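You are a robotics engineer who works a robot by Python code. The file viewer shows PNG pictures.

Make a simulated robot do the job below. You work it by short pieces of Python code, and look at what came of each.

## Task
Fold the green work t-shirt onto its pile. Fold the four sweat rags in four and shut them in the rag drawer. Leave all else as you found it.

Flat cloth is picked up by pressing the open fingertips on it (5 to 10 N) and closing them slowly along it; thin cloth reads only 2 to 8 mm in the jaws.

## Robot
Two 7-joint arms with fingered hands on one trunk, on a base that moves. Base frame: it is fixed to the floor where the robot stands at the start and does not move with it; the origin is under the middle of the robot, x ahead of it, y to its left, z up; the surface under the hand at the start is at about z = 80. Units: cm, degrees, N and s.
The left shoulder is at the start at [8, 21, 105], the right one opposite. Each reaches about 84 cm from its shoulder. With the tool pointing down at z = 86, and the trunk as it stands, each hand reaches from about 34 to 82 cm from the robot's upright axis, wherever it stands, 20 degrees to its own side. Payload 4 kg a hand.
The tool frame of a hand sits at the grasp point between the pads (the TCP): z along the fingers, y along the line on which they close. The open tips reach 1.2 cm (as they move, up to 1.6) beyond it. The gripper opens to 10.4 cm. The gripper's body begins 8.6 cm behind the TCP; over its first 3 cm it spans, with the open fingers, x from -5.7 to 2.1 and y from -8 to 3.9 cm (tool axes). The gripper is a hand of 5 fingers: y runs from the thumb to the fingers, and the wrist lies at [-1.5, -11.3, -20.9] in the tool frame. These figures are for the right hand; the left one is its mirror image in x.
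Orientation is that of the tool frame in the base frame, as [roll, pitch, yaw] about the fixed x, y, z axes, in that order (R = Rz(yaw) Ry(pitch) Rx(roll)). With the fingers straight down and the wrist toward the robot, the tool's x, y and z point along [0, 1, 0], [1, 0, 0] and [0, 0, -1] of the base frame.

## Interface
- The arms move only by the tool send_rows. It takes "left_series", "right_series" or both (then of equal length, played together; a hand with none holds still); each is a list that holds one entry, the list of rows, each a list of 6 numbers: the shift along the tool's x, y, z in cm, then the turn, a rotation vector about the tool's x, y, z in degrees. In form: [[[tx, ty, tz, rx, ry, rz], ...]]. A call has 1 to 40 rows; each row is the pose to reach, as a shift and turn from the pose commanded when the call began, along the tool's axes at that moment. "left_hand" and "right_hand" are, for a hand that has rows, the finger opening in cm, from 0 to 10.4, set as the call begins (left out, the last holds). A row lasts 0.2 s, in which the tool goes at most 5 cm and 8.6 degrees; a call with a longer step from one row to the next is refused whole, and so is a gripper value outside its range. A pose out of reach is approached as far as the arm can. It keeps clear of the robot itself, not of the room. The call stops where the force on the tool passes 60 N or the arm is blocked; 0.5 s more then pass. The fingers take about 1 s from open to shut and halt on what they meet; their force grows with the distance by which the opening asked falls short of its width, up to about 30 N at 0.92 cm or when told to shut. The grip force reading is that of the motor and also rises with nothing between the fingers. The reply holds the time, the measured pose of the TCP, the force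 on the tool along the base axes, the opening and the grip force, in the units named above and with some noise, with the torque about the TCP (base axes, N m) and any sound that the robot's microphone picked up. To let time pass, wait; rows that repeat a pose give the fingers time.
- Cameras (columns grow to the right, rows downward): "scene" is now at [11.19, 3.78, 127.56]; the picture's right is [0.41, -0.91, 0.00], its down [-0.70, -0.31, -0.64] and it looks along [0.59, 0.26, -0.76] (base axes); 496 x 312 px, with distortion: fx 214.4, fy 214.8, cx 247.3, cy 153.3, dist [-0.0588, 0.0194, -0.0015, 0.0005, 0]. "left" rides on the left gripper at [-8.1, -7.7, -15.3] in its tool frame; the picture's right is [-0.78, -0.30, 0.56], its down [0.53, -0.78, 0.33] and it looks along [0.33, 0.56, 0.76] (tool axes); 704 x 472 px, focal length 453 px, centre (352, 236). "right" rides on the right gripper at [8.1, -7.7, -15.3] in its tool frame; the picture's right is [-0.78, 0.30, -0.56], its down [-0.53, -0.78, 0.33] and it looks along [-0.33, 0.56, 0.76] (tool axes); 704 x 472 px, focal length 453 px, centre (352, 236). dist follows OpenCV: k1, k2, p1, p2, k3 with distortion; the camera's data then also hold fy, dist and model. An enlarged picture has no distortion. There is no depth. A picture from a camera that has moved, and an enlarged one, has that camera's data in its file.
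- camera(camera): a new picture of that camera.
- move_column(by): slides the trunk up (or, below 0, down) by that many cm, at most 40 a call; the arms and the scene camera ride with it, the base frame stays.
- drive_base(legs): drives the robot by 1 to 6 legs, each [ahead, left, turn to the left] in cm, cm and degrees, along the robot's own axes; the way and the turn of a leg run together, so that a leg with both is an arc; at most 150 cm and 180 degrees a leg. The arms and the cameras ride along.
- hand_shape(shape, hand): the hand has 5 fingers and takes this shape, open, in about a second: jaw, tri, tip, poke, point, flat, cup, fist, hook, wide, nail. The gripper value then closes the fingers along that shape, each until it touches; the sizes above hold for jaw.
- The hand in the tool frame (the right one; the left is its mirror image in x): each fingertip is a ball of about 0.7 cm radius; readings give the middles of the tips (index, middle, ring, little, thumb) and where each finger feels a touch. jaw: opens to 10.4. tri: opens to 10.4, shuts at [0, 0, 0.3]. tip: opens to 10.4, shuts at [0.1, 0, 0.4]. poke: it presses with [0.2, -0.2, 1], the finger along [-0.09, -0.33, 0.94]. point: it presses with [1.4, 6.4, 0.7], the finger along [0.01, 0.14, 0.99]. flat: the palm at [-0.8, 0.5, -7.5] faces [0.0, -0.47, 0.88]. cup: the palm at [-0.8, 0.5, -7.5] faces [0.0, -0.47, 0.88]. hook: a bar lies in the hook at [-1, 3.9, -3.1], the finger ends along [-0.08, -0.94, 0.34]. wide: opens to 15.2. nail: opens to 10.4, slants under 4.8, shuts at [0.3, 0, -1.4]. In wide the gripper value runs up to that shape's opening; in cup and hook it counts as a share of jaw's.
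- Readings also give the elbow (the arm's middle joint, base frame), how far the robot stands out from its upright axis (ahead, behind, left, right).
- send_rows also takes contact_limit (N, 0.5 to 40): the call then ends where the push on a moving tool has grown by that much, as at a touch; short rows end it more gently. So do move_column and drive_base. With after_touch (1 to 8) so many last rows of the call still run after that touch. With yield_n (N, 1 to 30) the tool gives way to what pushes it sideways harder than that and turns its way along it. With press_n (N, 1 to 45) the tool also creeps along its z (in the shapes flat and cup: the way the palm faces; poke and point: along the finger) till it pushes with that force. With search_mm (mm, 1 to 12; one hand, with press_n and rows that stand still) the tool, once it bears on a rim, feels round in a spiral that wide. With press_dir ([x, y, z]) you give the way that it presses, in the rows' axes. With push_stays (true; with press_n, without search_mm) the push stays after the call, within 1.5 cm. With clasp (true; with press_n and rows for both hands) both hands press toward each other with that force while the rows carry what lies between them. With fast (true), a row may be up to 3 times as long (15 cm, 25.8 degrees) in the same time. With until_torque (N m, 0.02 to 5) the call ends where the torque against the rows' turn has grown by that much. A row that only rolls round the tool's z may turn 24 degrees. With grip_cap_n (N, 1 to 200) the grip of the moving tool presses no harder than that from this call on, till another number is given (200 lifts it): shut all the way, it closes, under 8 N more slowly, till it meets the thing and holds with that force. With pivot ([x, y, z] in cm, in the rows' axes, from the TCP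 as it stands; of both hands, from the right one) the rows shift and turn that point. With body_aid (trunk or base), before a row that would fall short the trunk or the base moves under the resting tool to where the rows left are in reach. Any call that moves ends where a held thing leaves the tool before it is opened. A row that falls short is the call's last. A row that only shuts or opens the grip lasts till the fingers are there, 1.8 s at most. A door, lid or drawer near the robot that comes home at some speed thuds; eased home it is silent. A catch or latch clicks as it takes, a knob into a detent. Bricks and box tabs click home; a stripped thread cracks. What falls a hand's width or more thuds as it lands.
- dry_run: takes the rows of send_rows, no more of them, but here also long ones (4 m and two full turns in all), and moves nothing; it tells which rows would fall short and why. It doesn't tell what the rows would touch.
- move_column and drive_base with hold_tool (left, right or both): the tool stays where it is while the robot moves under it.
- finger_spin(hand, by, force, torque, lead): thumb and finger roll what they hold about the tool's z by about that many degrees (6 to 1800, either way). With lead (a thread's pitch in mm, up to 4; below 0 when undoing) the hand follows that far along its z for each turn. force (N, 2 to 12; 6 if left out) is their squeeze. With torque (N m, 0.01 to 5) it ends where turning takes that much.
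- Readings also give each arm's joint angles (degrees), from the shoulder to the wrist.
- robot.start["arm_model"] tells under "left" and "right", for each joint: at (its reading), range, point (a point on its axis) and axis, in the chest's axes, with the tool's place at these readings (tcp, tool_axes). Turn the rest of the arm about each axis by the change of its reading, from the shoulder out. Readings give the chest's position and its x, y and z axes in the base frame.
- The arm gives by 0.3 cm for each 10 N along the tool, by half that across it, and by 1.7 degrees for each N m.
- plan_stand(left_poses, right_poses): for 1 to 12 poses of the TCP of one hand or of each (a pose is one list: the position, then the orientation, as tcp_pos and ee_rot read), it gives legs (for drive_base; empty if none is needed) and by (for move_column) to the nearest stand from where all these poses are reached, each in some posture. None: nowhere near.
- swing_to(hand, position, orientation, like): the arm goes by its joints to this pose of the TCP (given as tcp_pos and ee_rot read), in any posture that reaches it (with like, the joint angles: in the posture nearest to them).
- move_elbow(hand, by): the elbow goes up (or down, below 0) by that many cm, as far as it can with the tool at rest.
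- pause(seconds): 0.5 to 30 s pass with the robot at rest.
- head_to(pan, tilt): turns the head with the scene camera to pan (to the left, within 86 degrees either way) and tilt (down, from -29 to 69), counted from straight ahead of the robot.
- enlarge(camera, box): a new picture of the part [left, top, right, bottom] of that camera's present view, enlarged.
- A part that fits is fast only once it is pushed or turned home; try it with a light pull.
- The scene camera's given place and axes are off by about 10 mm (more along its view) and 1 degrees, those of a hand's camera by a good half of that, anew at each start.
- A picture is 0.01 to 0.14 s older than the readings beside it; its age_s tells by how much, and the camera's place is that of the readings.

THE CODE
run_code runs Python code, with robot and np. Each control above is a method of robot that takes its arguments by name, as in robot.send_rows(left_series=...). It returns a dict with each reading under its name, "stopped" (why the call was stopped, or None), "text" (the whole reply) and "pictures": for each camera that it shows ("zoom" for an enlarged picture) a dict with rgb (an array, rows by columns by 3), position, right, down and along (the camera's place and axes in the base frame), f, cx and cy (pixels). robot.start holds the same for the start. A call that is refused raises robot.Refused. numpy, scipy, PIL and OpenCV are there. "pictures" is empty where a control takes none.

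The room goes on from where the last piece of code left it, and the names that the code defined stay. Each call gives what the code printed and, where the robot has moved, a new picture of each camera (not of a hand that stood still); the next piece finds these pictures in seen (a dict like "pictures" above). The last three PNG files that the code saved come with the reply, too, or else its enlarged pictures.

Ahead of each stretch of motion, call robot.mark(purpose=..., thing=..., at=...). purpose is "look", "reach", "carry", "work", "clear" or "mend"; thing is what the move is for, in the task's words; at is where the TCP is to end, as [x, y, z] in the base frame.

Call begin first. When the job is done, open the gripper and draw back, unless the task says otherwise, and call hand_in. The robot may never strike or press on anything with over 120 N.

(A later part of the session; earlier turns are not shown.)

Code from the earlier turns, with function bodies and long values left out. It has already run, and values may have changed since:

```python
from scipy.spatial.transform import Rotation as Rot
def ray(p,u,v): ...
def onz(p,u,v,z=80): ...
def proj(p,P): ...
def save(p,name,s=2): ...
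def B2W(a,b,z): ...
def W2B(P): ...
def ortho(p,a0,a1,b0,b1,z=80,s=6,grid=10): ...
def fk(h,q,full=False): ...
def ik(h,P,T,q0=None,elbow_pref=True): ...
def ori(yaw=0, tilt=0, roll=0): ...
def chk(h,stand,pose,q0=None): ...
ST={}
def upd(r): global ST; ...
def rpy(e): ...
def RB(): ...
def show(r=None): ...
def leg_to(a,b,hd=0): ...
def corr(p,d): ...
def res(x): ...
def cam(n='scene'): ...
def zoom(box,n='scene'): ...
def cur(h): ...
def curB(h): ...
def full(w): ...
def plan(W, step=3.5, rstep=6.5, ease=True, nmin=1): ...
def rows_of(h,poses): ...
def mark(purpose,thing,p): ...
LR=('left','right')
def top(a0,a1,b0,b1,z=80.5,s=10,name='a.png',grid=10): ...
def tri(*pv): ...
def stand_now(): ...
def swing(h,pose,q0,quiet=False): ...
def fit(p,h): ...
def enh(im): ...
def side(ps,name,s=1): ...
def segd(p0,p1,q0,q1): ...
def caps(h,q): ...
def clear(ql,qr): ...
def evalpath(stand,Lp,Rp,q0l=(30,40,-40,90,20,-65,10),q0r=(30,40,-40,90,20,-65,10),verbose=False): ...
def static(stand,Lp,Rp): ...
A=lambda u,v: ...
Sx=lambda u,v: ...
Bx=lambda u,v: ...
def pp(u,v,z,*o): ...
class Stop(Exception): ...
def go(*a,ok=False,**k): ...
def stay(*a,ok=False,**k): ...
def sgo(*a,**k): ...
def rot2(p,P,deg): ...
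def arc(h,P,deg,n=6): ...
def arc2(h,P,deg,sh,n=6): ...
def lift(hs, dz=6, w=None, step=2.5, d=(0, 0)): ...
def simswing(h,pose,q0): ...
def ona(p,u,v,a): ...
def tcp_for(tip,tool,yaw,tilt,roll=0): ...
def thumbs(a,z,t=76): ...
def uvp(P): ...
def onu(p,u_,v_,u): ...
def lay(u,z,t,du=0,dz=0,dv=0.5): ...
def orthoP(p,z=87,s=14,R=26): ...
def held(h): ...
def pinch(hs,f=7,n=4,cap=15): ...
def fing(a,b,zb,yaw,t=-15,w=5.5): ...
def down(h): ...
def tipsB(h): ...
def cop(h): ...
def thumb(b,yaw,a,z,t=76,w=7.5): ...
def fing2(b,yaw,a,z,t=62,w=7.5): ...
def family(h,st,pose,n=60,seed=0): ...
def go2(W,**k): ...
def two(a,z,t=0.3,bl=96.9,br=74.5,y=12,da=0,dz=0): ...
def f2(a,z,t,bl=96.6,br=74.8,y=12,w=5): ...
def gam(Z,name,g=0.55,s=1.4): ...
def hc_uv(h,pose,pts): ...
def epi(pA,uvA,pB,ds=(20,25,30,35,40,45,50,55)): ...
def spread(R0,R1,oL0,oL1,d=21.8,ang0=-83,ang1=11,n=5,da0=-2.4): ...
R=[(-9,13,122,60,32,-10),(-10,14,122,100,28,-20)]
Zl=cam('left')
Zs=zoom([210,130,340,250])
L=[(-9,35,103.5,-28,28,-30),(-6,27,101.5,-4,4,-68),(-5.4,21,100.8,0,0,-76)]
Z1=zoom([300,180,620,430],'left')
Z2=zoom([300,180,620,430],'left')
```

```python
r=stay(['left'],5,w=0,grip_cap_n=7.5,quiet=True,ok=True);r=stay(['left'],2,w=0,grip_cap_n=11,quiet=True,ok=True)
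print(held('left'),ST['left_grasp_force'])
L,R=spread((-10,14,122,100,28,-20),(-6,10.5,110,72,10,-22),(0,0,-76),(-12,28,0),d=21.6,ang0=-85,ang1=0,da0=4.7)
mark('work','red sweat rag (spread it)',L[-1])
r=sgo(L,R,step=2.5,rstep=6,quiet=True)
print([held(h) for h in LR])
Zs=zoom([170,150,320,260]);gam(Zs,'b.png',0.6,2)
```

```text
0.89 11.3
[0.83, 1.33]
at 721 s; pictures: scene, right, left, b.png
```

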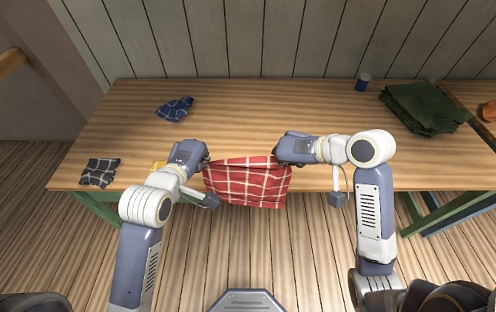

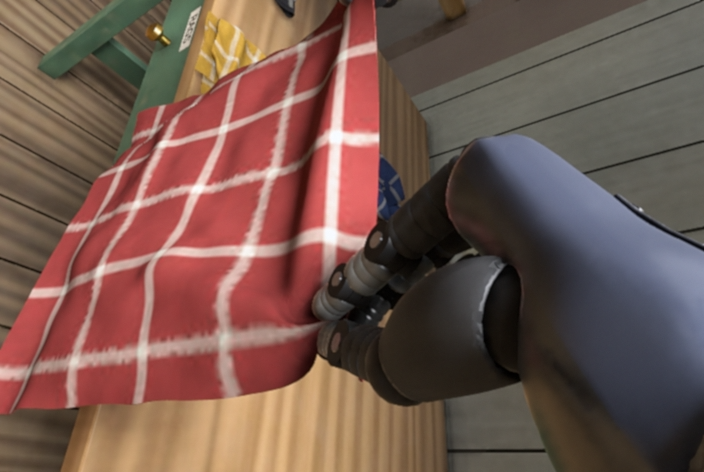

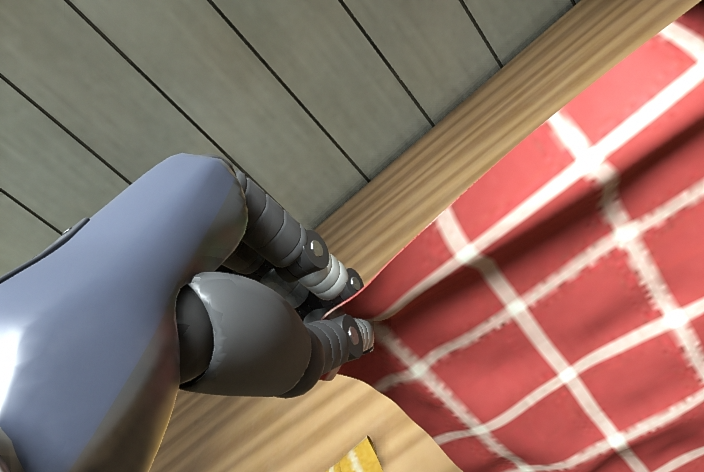

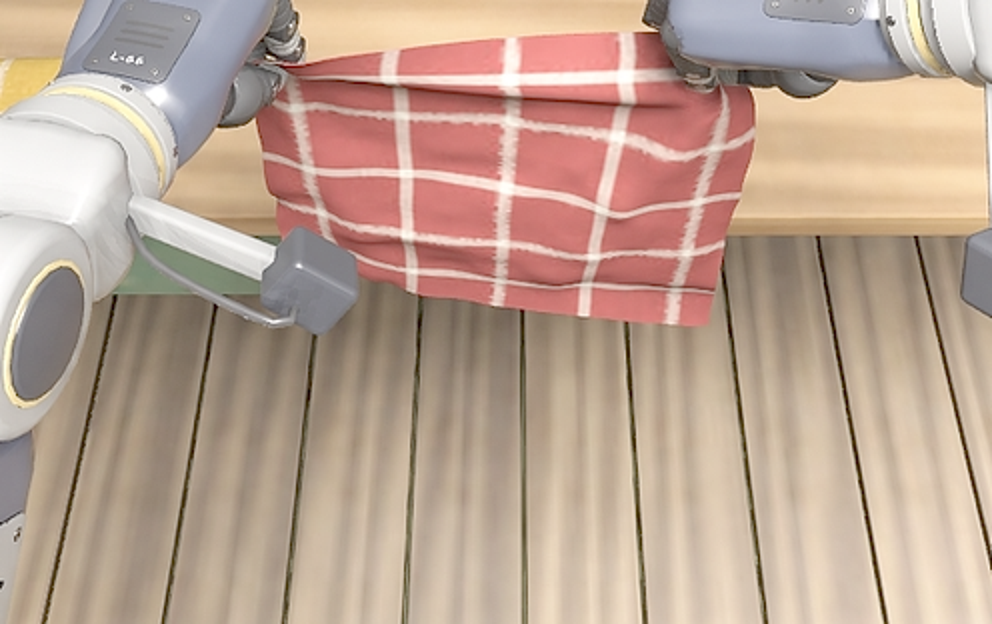

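```python
mark('work','red sweat rag (first fold)',(21,21,93))
r=upd(robot.move_column(by=-12));print(r['stopped'],stand_now(),curB('right'),curB('left'))
```

```text
None (np.float64(-52.259336874393966), np.float64(20.999103248296297), np.float64(-0.05000000000000071), np.float64(122.68)) [ -6.21  10.5   98.23  72.55   9.9  -22.4 ] [ -5.95  32.11  98.35 -12.25  28.     0.2 ]
at 723 s; pictures: scene, right, left
```

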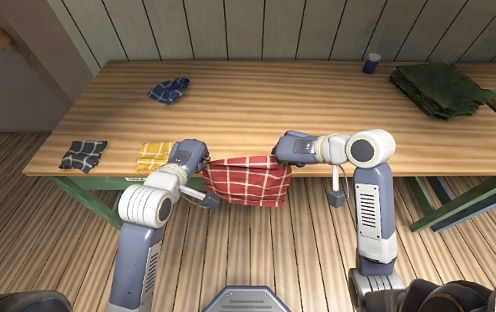

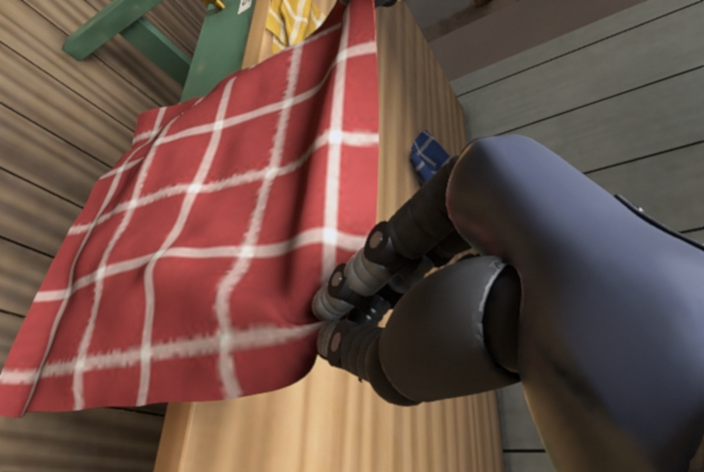

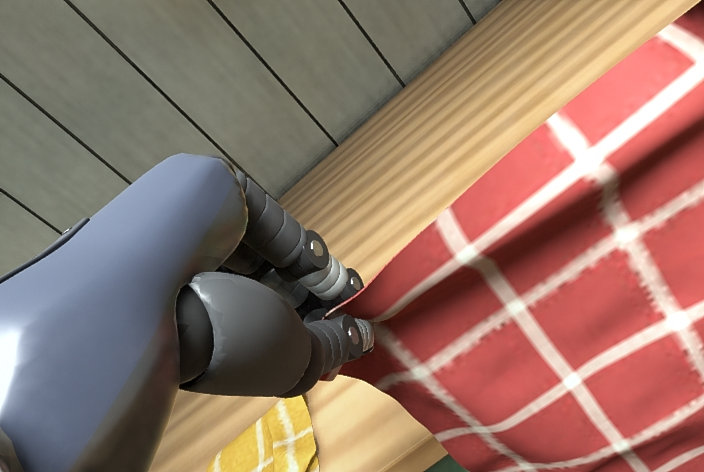

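```python
P=[(-1,100.5),(6,101.3),(13,99),(18,95.3),(20.7,92.5)]
L=[(a,32.1,z,-12,27,0) for a,z in P];R=[(a,10.5,z,66,10,-26) for a,z in P]
r=sgo(L,R,step=2.3,quiet=True)
print([held(h) for h in LR])
Z=top(-8,34,-2,44,z=80.2,s=20,grid=5)
```

```text
[0.83, 1.37]
at 728 s; pictures: scene, right, left, a.png
```

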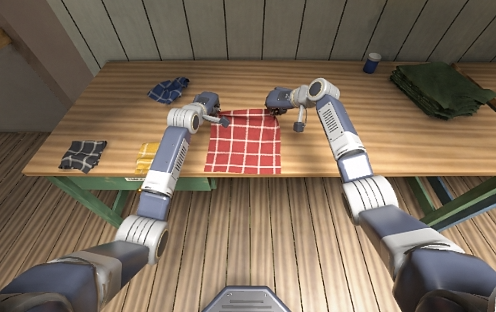

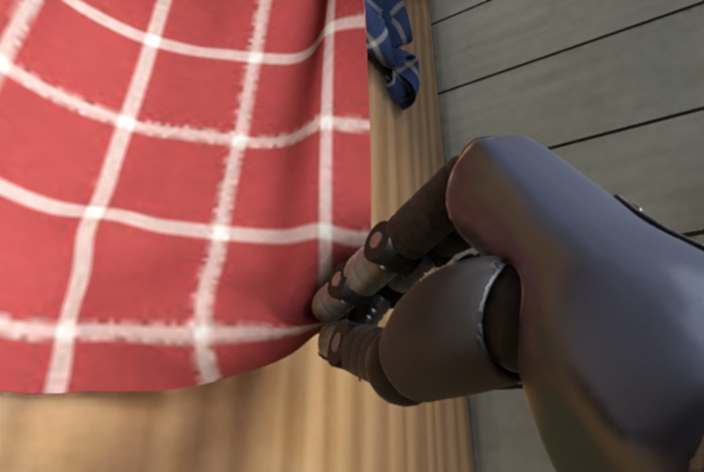

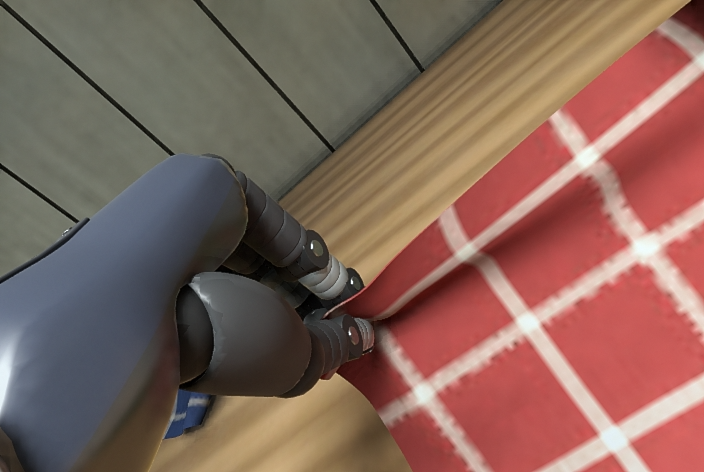

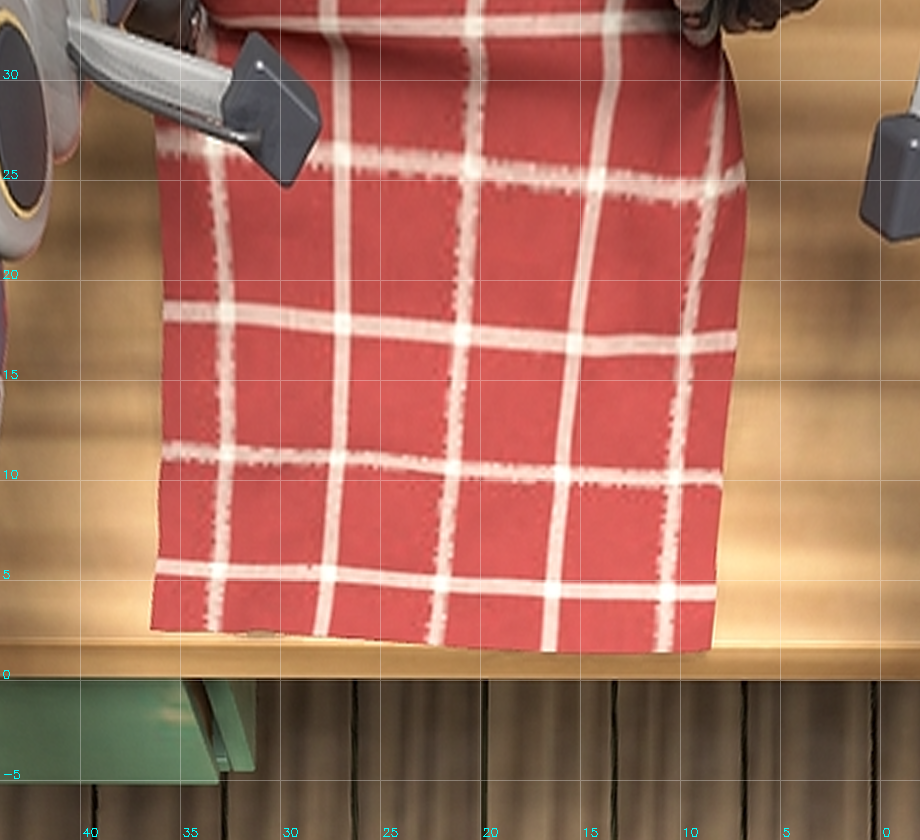

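```python
L=[(20.5,32.4,92,-12,28,0),(15.5,32.7,91.3,-12,32,0),(10,33,88.3,-10,38,0),(6.3,33.2,85,-8,43,0),(4.9,33.2,82.5,-6,46,0)]
R=[(20.3,10.9,92,68,10,-28),(15,11.2,91.3,70,9,-36),(9.2,11.6,88.3,74,8,-46),(5.4,11.9,85,78,7,-54),(3.9,11.9,82.9,80,6,-58)]
r=sgo(L,R,step=2.0,rstep=5,quiet=True)
print([held(h) for h in LR])
Z=top(-8,26,-2,44,z=80.6,s=20,grid=5)
```

```text
[0.95, 1.44]
at 733 s; pictures: scene, right, left, a.png
```

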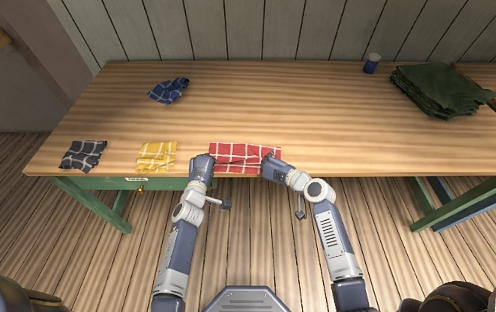

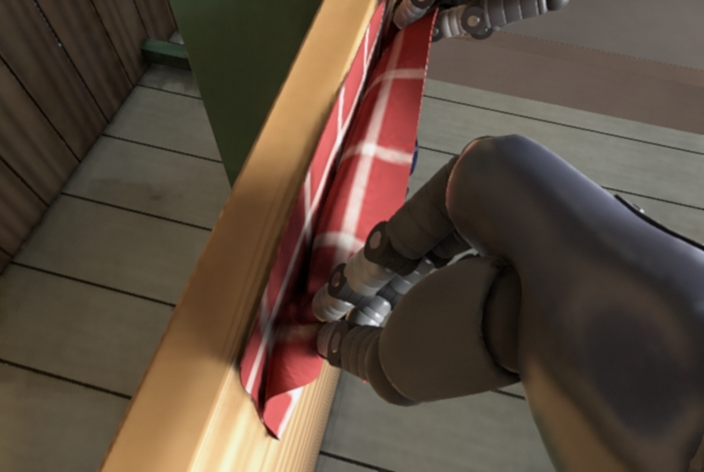

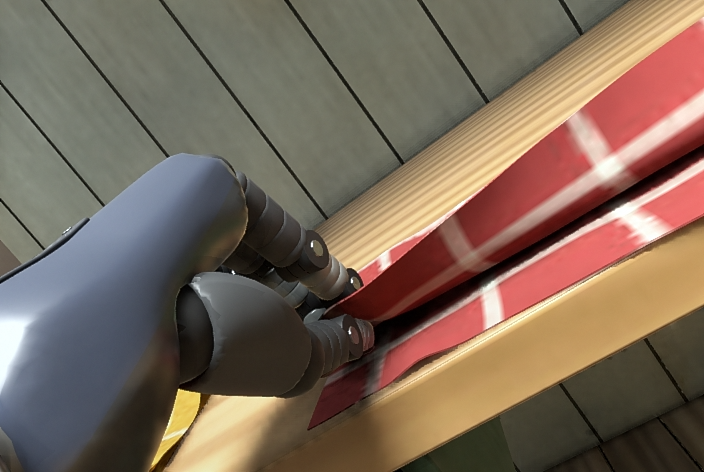

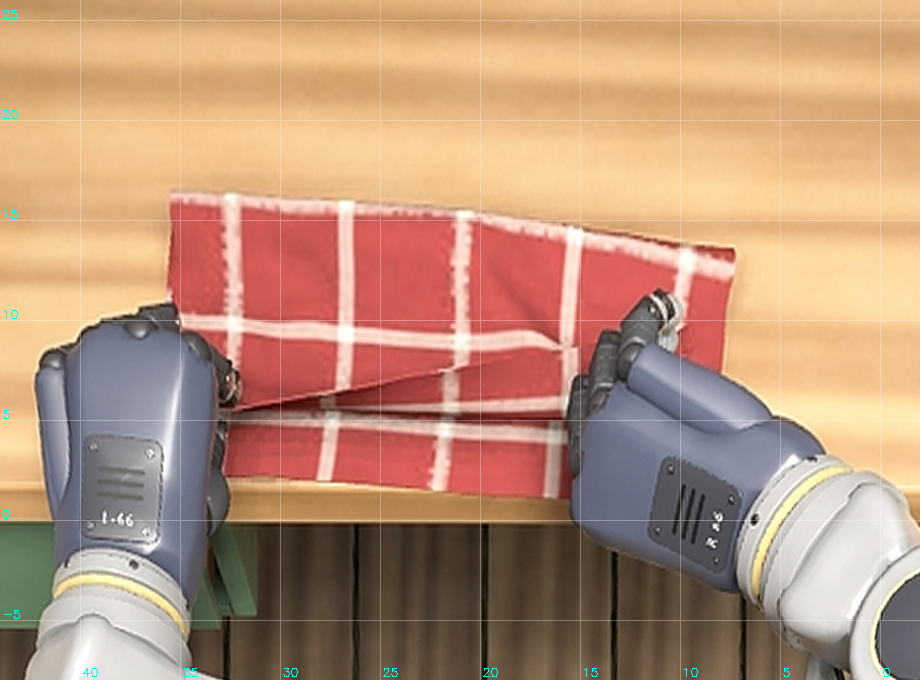

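```python
r=go(right=[(5.2,11.9,85.3,80,6,-58),(6.8,11.9,85.3,80,6,-58),(5.9,11.9,83.3,80,6,-60)],step=1.5,quiet=True)
mark('clear','red sweat rag',(-4,21,88))
r=go([(3.6,33.3,83.3,-6,46,0),(0.5,33.6,83.6,-6,46,0),(-3,34,85,-8,42,0)],[(4.6,10.8,83.4,80,6,-60),(1.5,10,83.8,80,6,-58),(-2.5,8,85.5,74,8,-50)],lh=3,rh=4,step=1.5,ease=False,quiet=True,ok=True);print(r['stopped'])
Z=top(-8,26,-2,44,z=80.6,s=20,grid=5)
```

```text
None
at 737 s; pictures: scene, right, left, a.png
```

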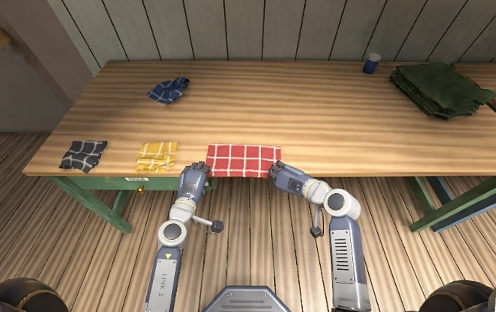

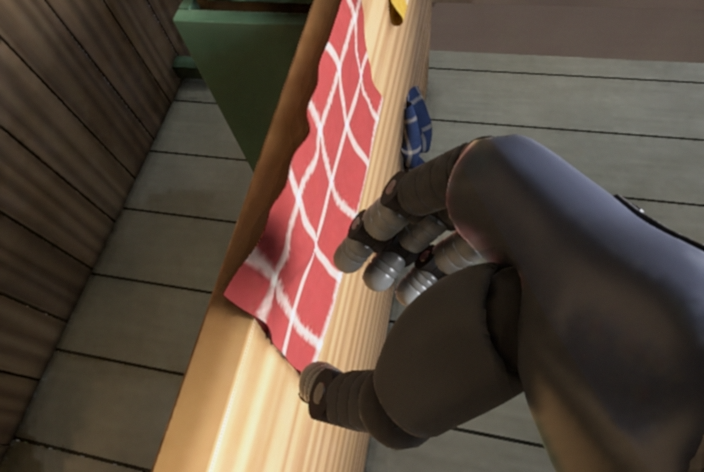

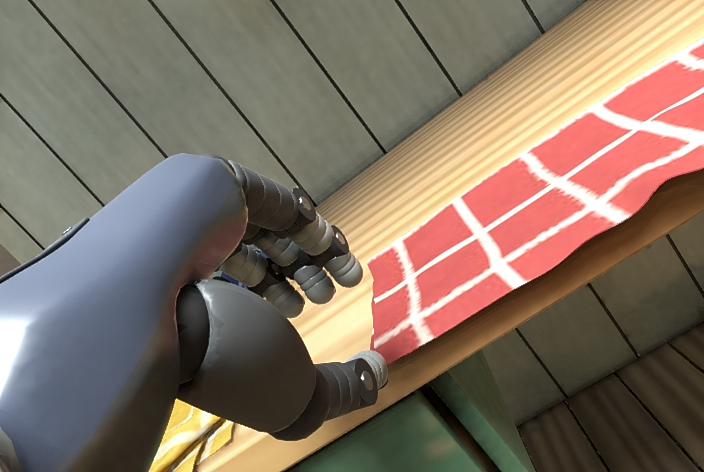

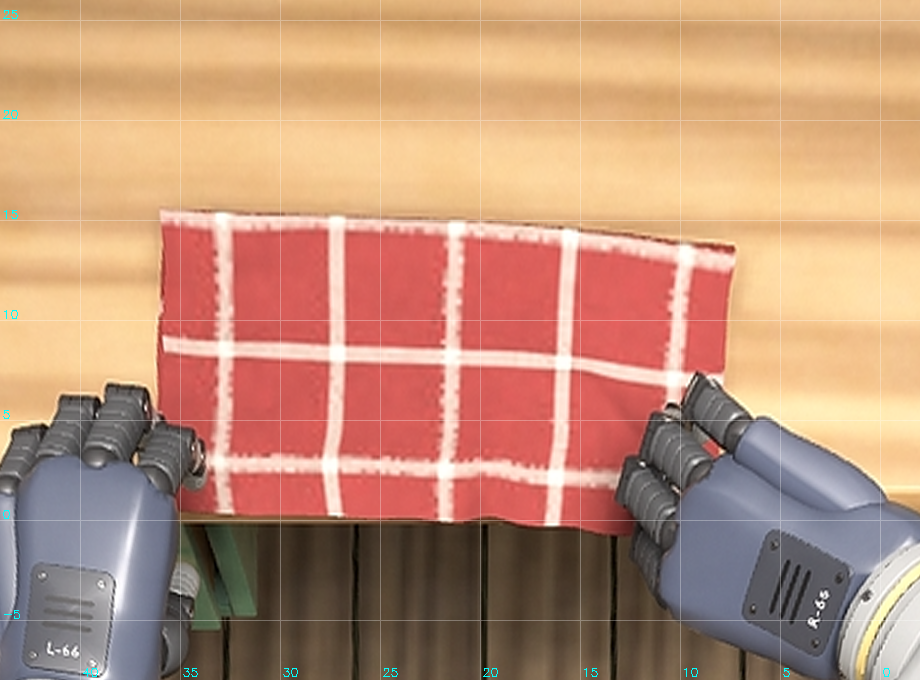

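```python
mark('reach','red sweat rag',(7.4,21.5,81.4))
r=sgo([(-6,38,89,-12,34,0),(-8,44,93,-25,32,0),(-9,46,95,-40,34,0)],[(0,12,89,80,6,-32),(6.5,20,87,87,2,-6),(7.4,21.5,81.8,87.5,0.8,0)],rh=8,step=3,rstep=7.5,quiet=True)
r=stay(['right'],5,press_n=10,quiet=True);print(curB('right'),cop('right'),tipsB('right'))
Z=top(-8,26,-2,44,z=80.4,s=20,grid=5)
```

```text
[ 7.5  21.47 80.89 87.75  0.7  -0.4 ] (array([-0.5, -0.9]), np.float64(9.8)) [[ 7.  26.2 80.5]
 [ 8.8 26.1 80.6]
 [10.5 26.1 81. ]
 [11.9 26.1 82.5]
 [ 7.3 16.6 80.5]]
at 742 s; pictures: scene, right, left, a.png
```

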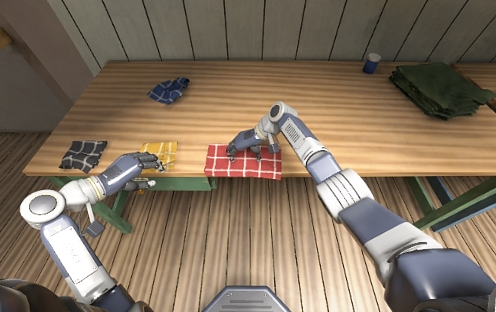

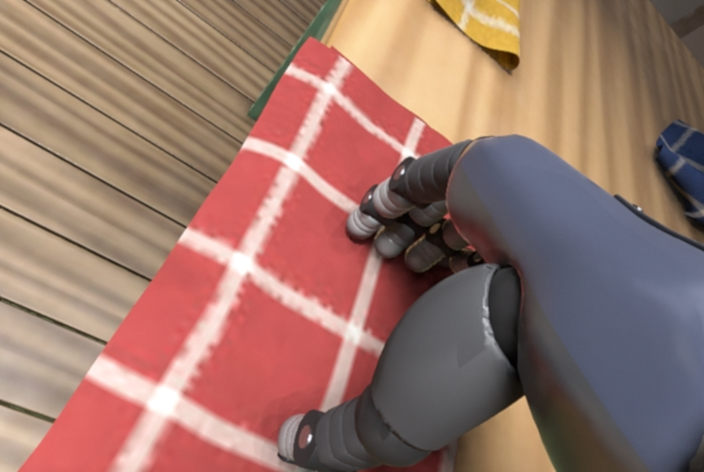

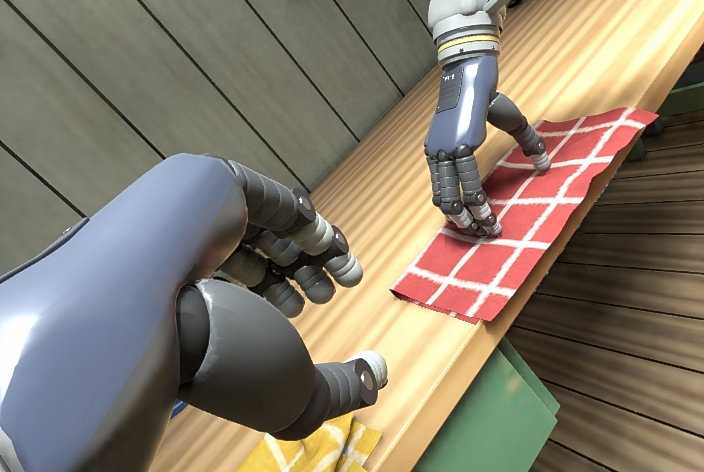

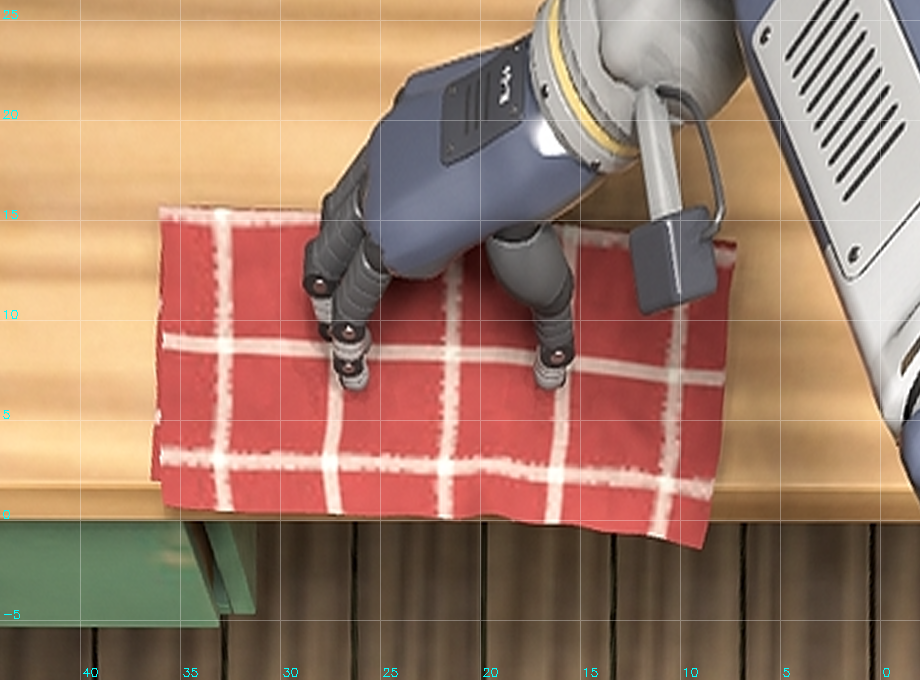

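```python
def wide_pinch(h,t0=0.7,t1=0.0,f=10,n=14,cap=14):
    c=curB(h);P,T=cur(h)
    rows=[]
    for k in range(1,n+1):
        t=t0+(t1-t0)*min(1,k/8);D=(RB()@ori(c[3],t0,0)).T@RB()@ori(c[3],t,0)
        rows.append([0,0,0,*[float(v) for v in Rot.from_matrix(D).as_rotvec(degrees=True)]])
    r=upd(robot.send_rows(**{h+'_series':[rows],h+'_hand':0},press_n=f,grip_cap_n=7.5))
    print(r['stopped'],'gap',held(h),ST[h+'_grasp_force'],cop(h))
    for i in range(3):
        if held(h)<2.6: break
        stay([h],4,w=0,press_n=f,grip_cap_n=7.5,quiet=True);print('  more',held(h))
    stay([h],2,w=0,grip_cap_n=cap,quiet=True);print('gap',held(h),ST[h+'_grasp_force'])
mark('work','red sweat rag (second fold)',(15,21.5,83))
wide_pinch('right')
Z1=cam('left')
r=sgo(right=[(7.5,21.5,85,87.5,0,0),(7.5,21.5,93,87.5,0,0)],step=2,quiet=True,ok=True);print(r['stopped'],held('right'))
side([Z1,cam('left')],'a.png')
```

```text
None gap 2.56 1.9 (array([-0. , -2.9]), np.float64(11.1))
gap 1.45 13.4
None 1.38
x offsets [   0  704 1408]
at 749 s; pictures: scene, right, a.png
```

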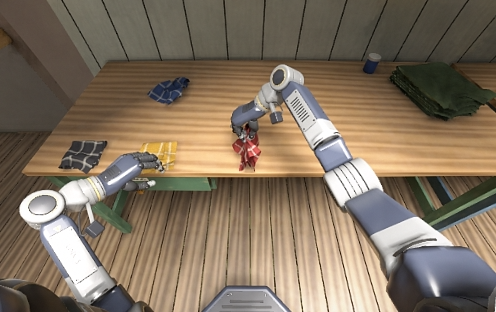

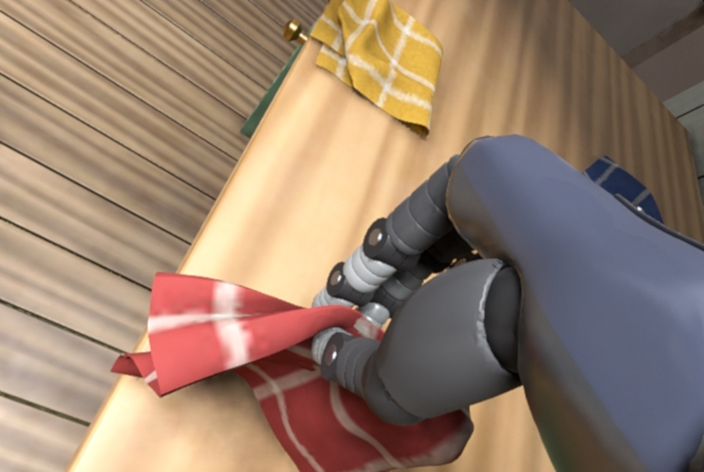

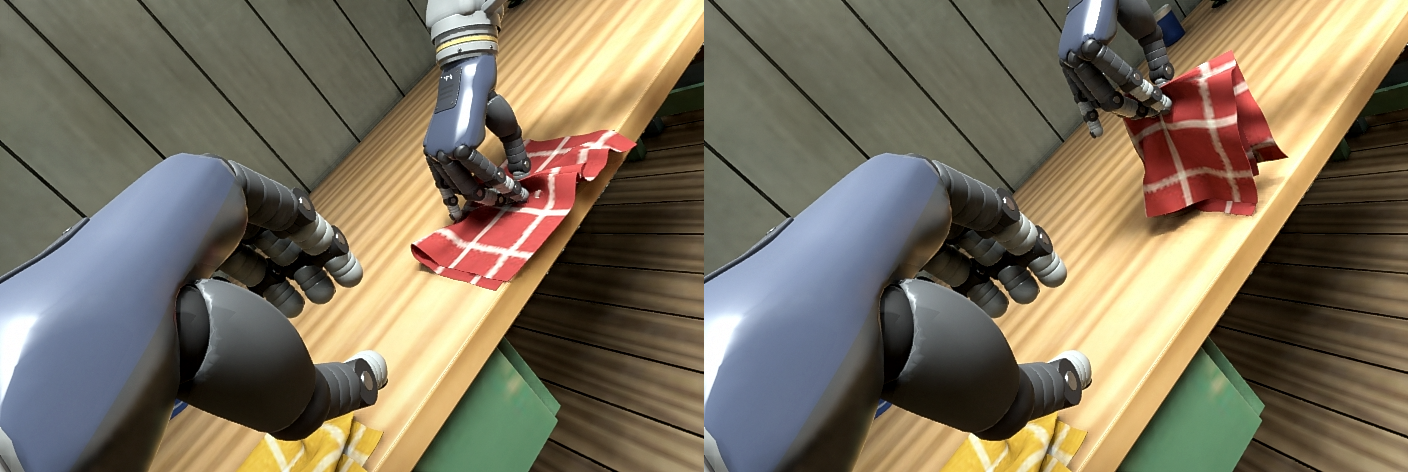

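```python
r=sgo(right=[(2,21.5,94.5,60,6,0),(-3.5,21.5,93,25,10,0),(-4.5,21.5,88.5,2,8,0)],step=2.5,rstep=6.5,quiet=True)
Z1=cam('left');Z2=cam('right')
r=sgo(right=[(0.5,21.5,86.8,0,2,0),(5,21.5,84.6,0,-8,0),(10,21.5,83.3,0,-16,0),(13.5,21.5,83,0,-20,0)],step=1.8,quiet=True)
print(held('right'))
side([Z1,Z2],'b.png')
Z=top(-8,26,2,40,z=80.6,s=20,grid=5)
gam(cam('left'),'c.png',0.8)
```

```text
1.38
x offsets [   0  704 1408]
at 757 s; pictures: scene, right, b.png, a.png, c.png
```

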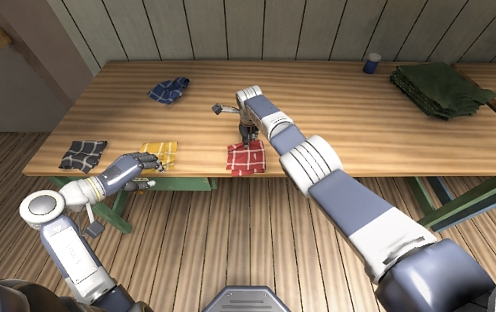

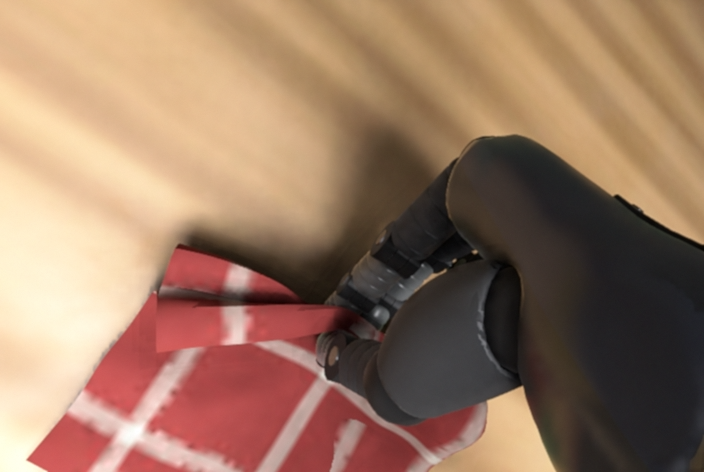

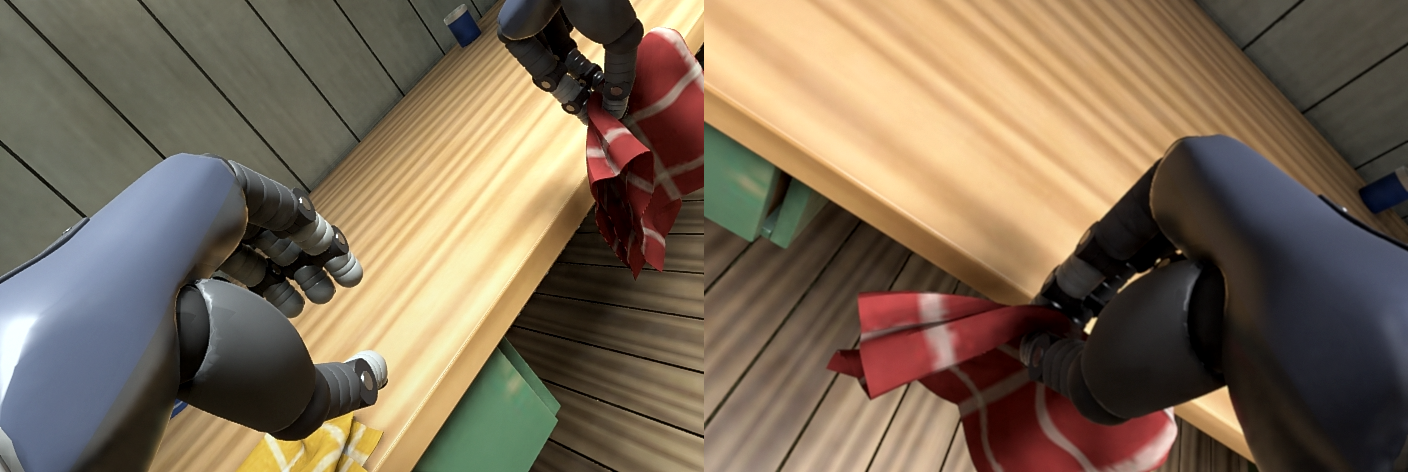

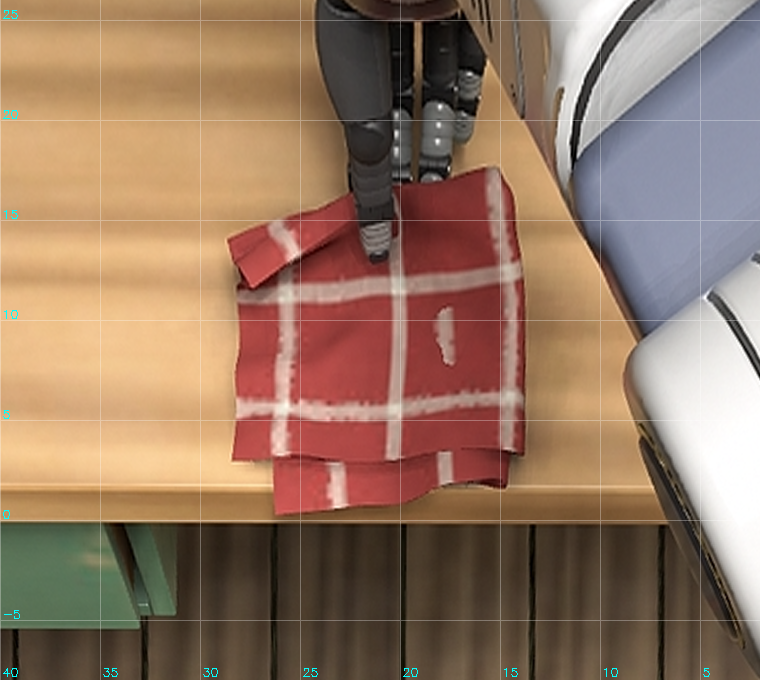

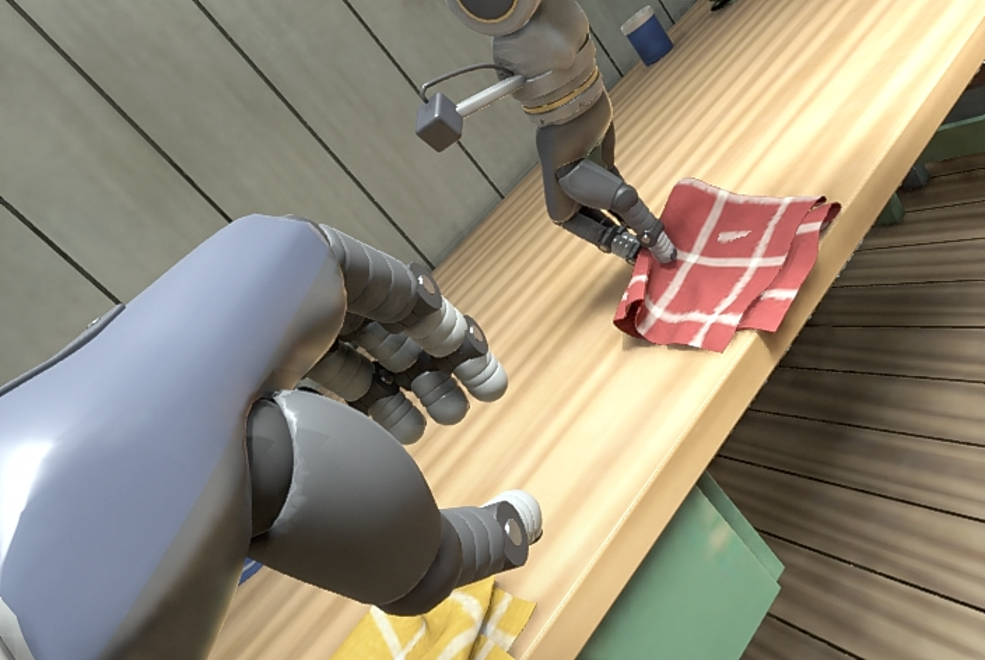

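```python
r=go(right=[(15.3,21.5,82.9,0,-26,0)],step=1.5,quiet=True)
mark('clear','red sweat rag',(22,21.5,88))
r=go(right=[(17.5,21.6,83.2,0,-26,0),(20.5,21.8,83.6,0,-22,0),(23,22,85.5,0,-14,0),(22,16,91,5,0,0)],rh=3.5,step=1.6,ease=False,quiet=True,ok=True);print(r['stopped'])
Z=top(-4,30,2,40,z=80.8,s=20,grid=5)
gam(zoom([400,80,640,280],'left'),'c.png',0.8)
```

```text
None
at 758 s; pictures: scene, right, a.png, c.png
```

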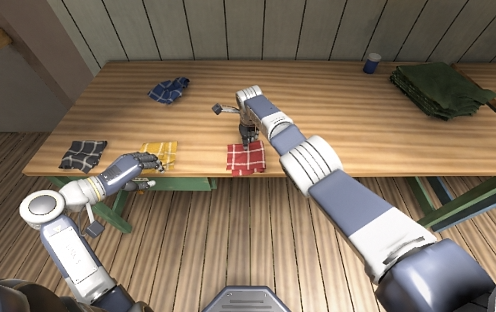

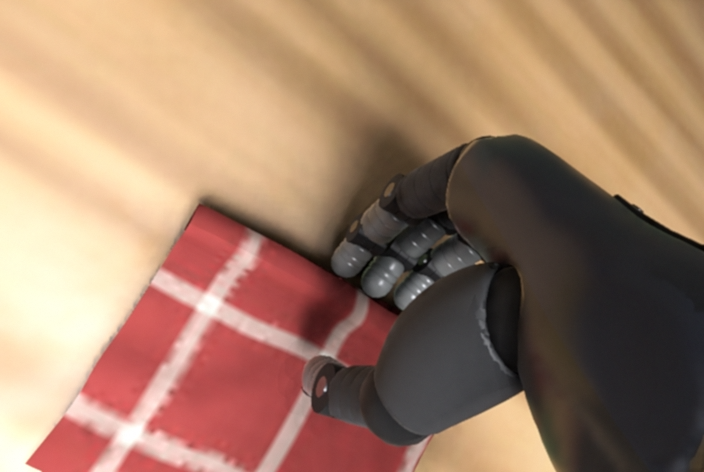

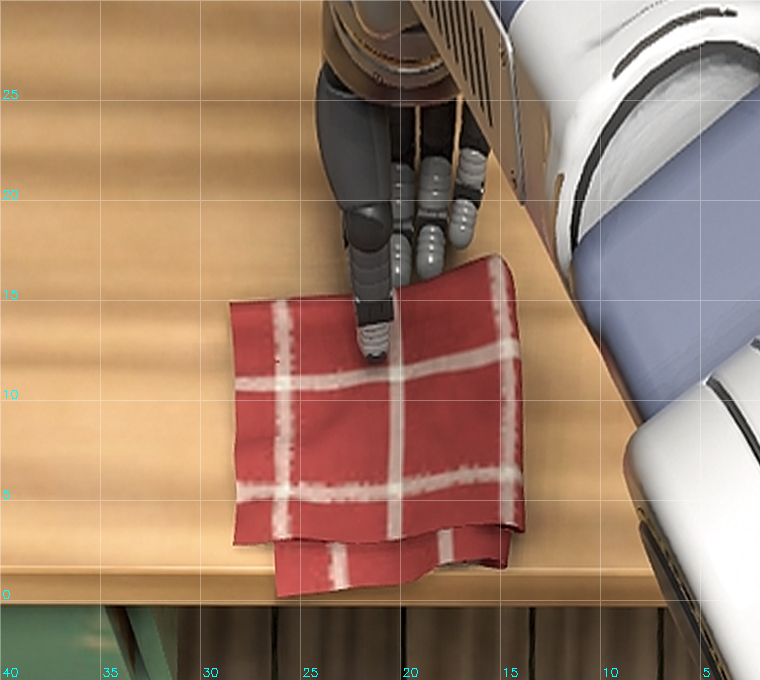

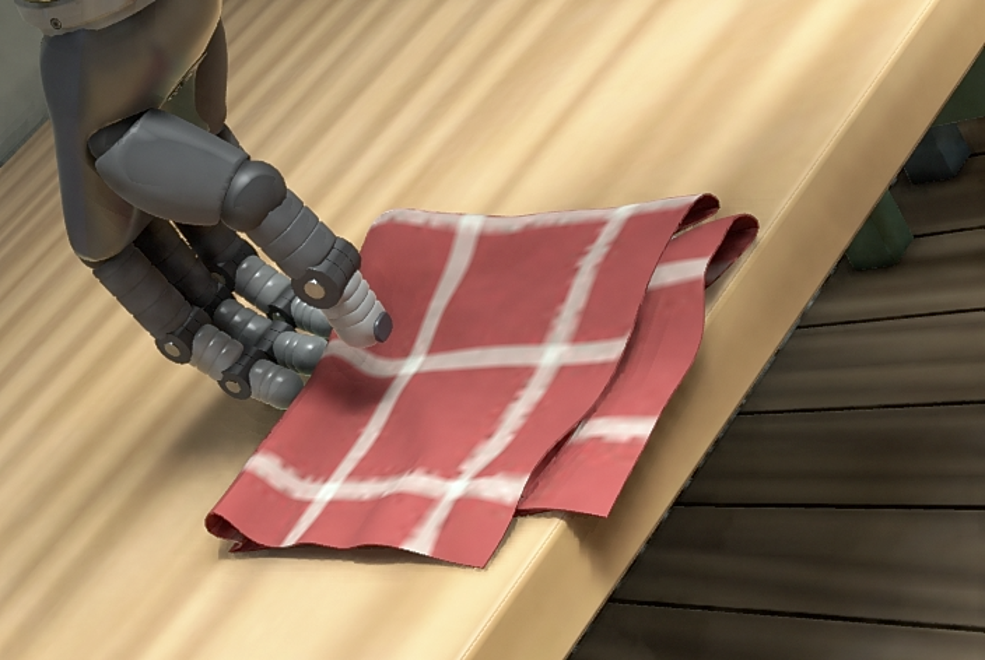

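```python
print(r['text'][:200],[l for l in r['text'].split('\n') if 'short' in l or 'reach' in l],curB('right'),ST['right_joint angles'])
c=curB('right')
W=[(c[0]+2.2,21.5,82.9,0,-12,0),(c[0]+5.5,21.5,83.6,0,0,0),(c[0]+6.5,21,87,0,6,0),(16,12,93,10,15,0)]
r=sgo(right=W,step=2,quiet=True,ok=True);print(r['stopped'])
Z=top(-4,30,2,40,z=80.8,s=20,grid=5)
gam(zoom([400,80,640,280],'left'),'c.png',0.8)
```

```text
clock: 757.8
left_tcp_pos: [11.55, 52.95, 95.03]
left_ee_rot: [146.0, 0.2, 69.1]
left_wrist_force: [-0.1, 0.4, 0.1]
left_moment: [0.0, -0.01, 0.0]
left_gripper_width: 2.97
left_grasp_force: 0.0
left_s ['right hand out of reach, approached as far as the arm can: row 1 (row 1: joint 4 at its end (1 is at the shoulder); short by 1.5 cm and 4.0 degrees)'] [ 13.6   21.5   83.04   0.25 -20.1    0.  ] [-19.8, 73.5, -23.2, 2.2, 16.1, -59.7, 23.0]
None
at 761 s; pictures: scene, right, a.png, c.png
```

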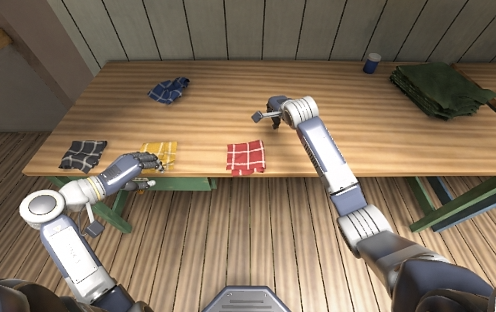

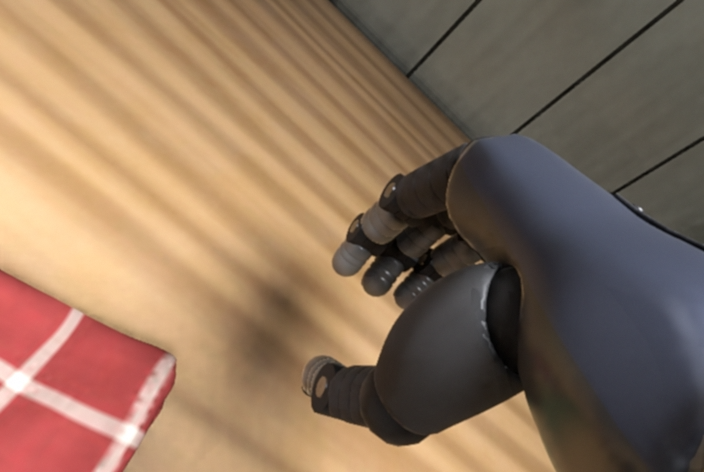

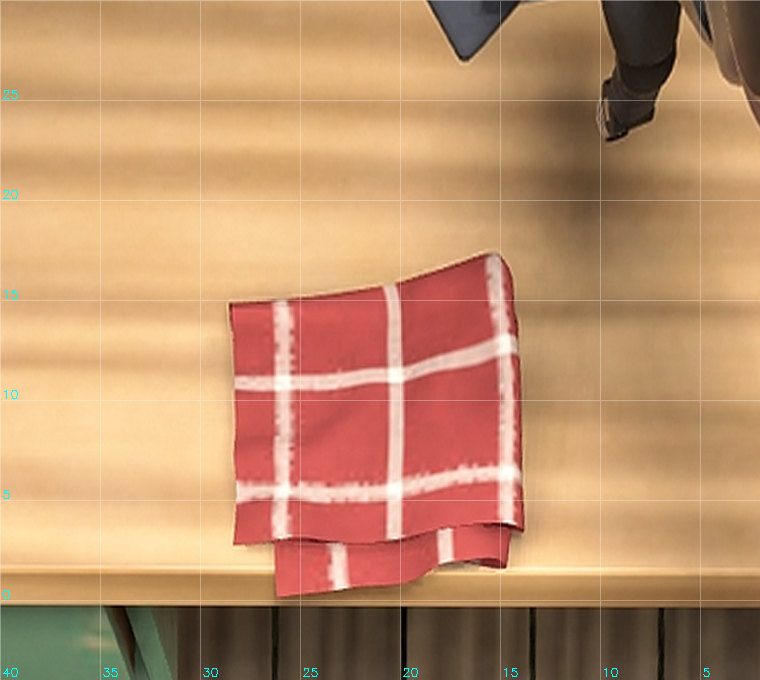

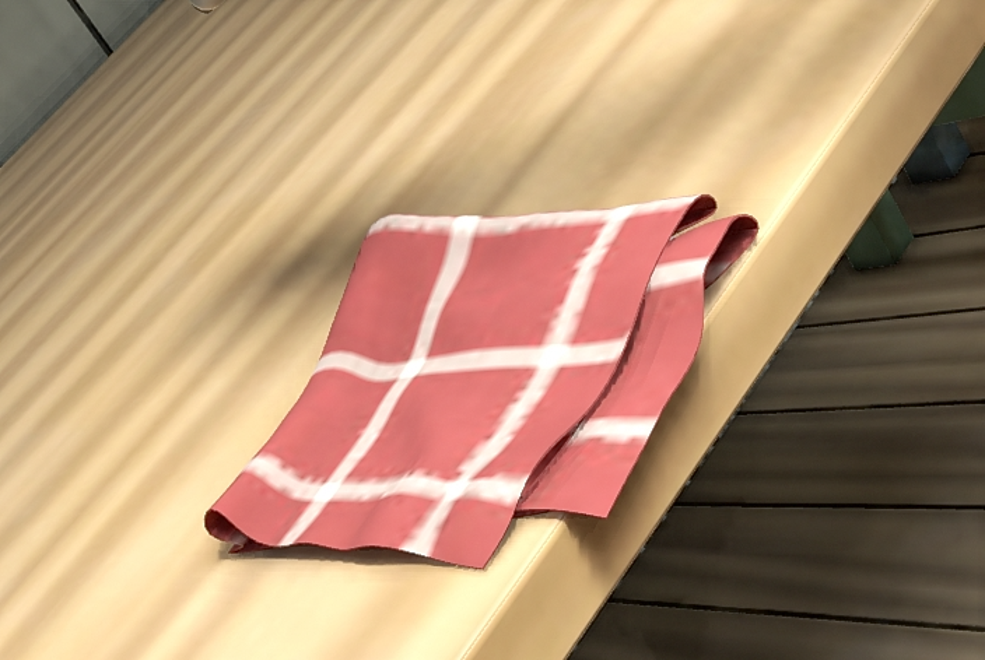

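```python
mark('reach','blue sweat rag',(46,66,82))
r=upd(robot.drive_base(legs=[leg_to(-24,50,0)]));print(r['stopped'],stand_now(),curB('left'),curB('right'))
Z=top(35,68,46,76,z=80.5,s=28,grid=5)
Zl=cam('left');Zr=cam('right');print(proj(Zl,[B2W(50,61,82)]),proj(Zr,[B2W(50,61,82)]))
```

```text
None (np.float64(-23.949093781156378), np.float64(49.75316619602238), np.float64(0.15000000000000213), np.float64(122.74)) [ 19.23  75.05  95.09 -40.05  34.1    0.  ] [43.97 40.83 93.07  9.85 15.1   0.2 ]
[[376.01 255.86]] [[ -1.48 112.43]]
at 764 s; pictures: scene, right, left, a.png
```

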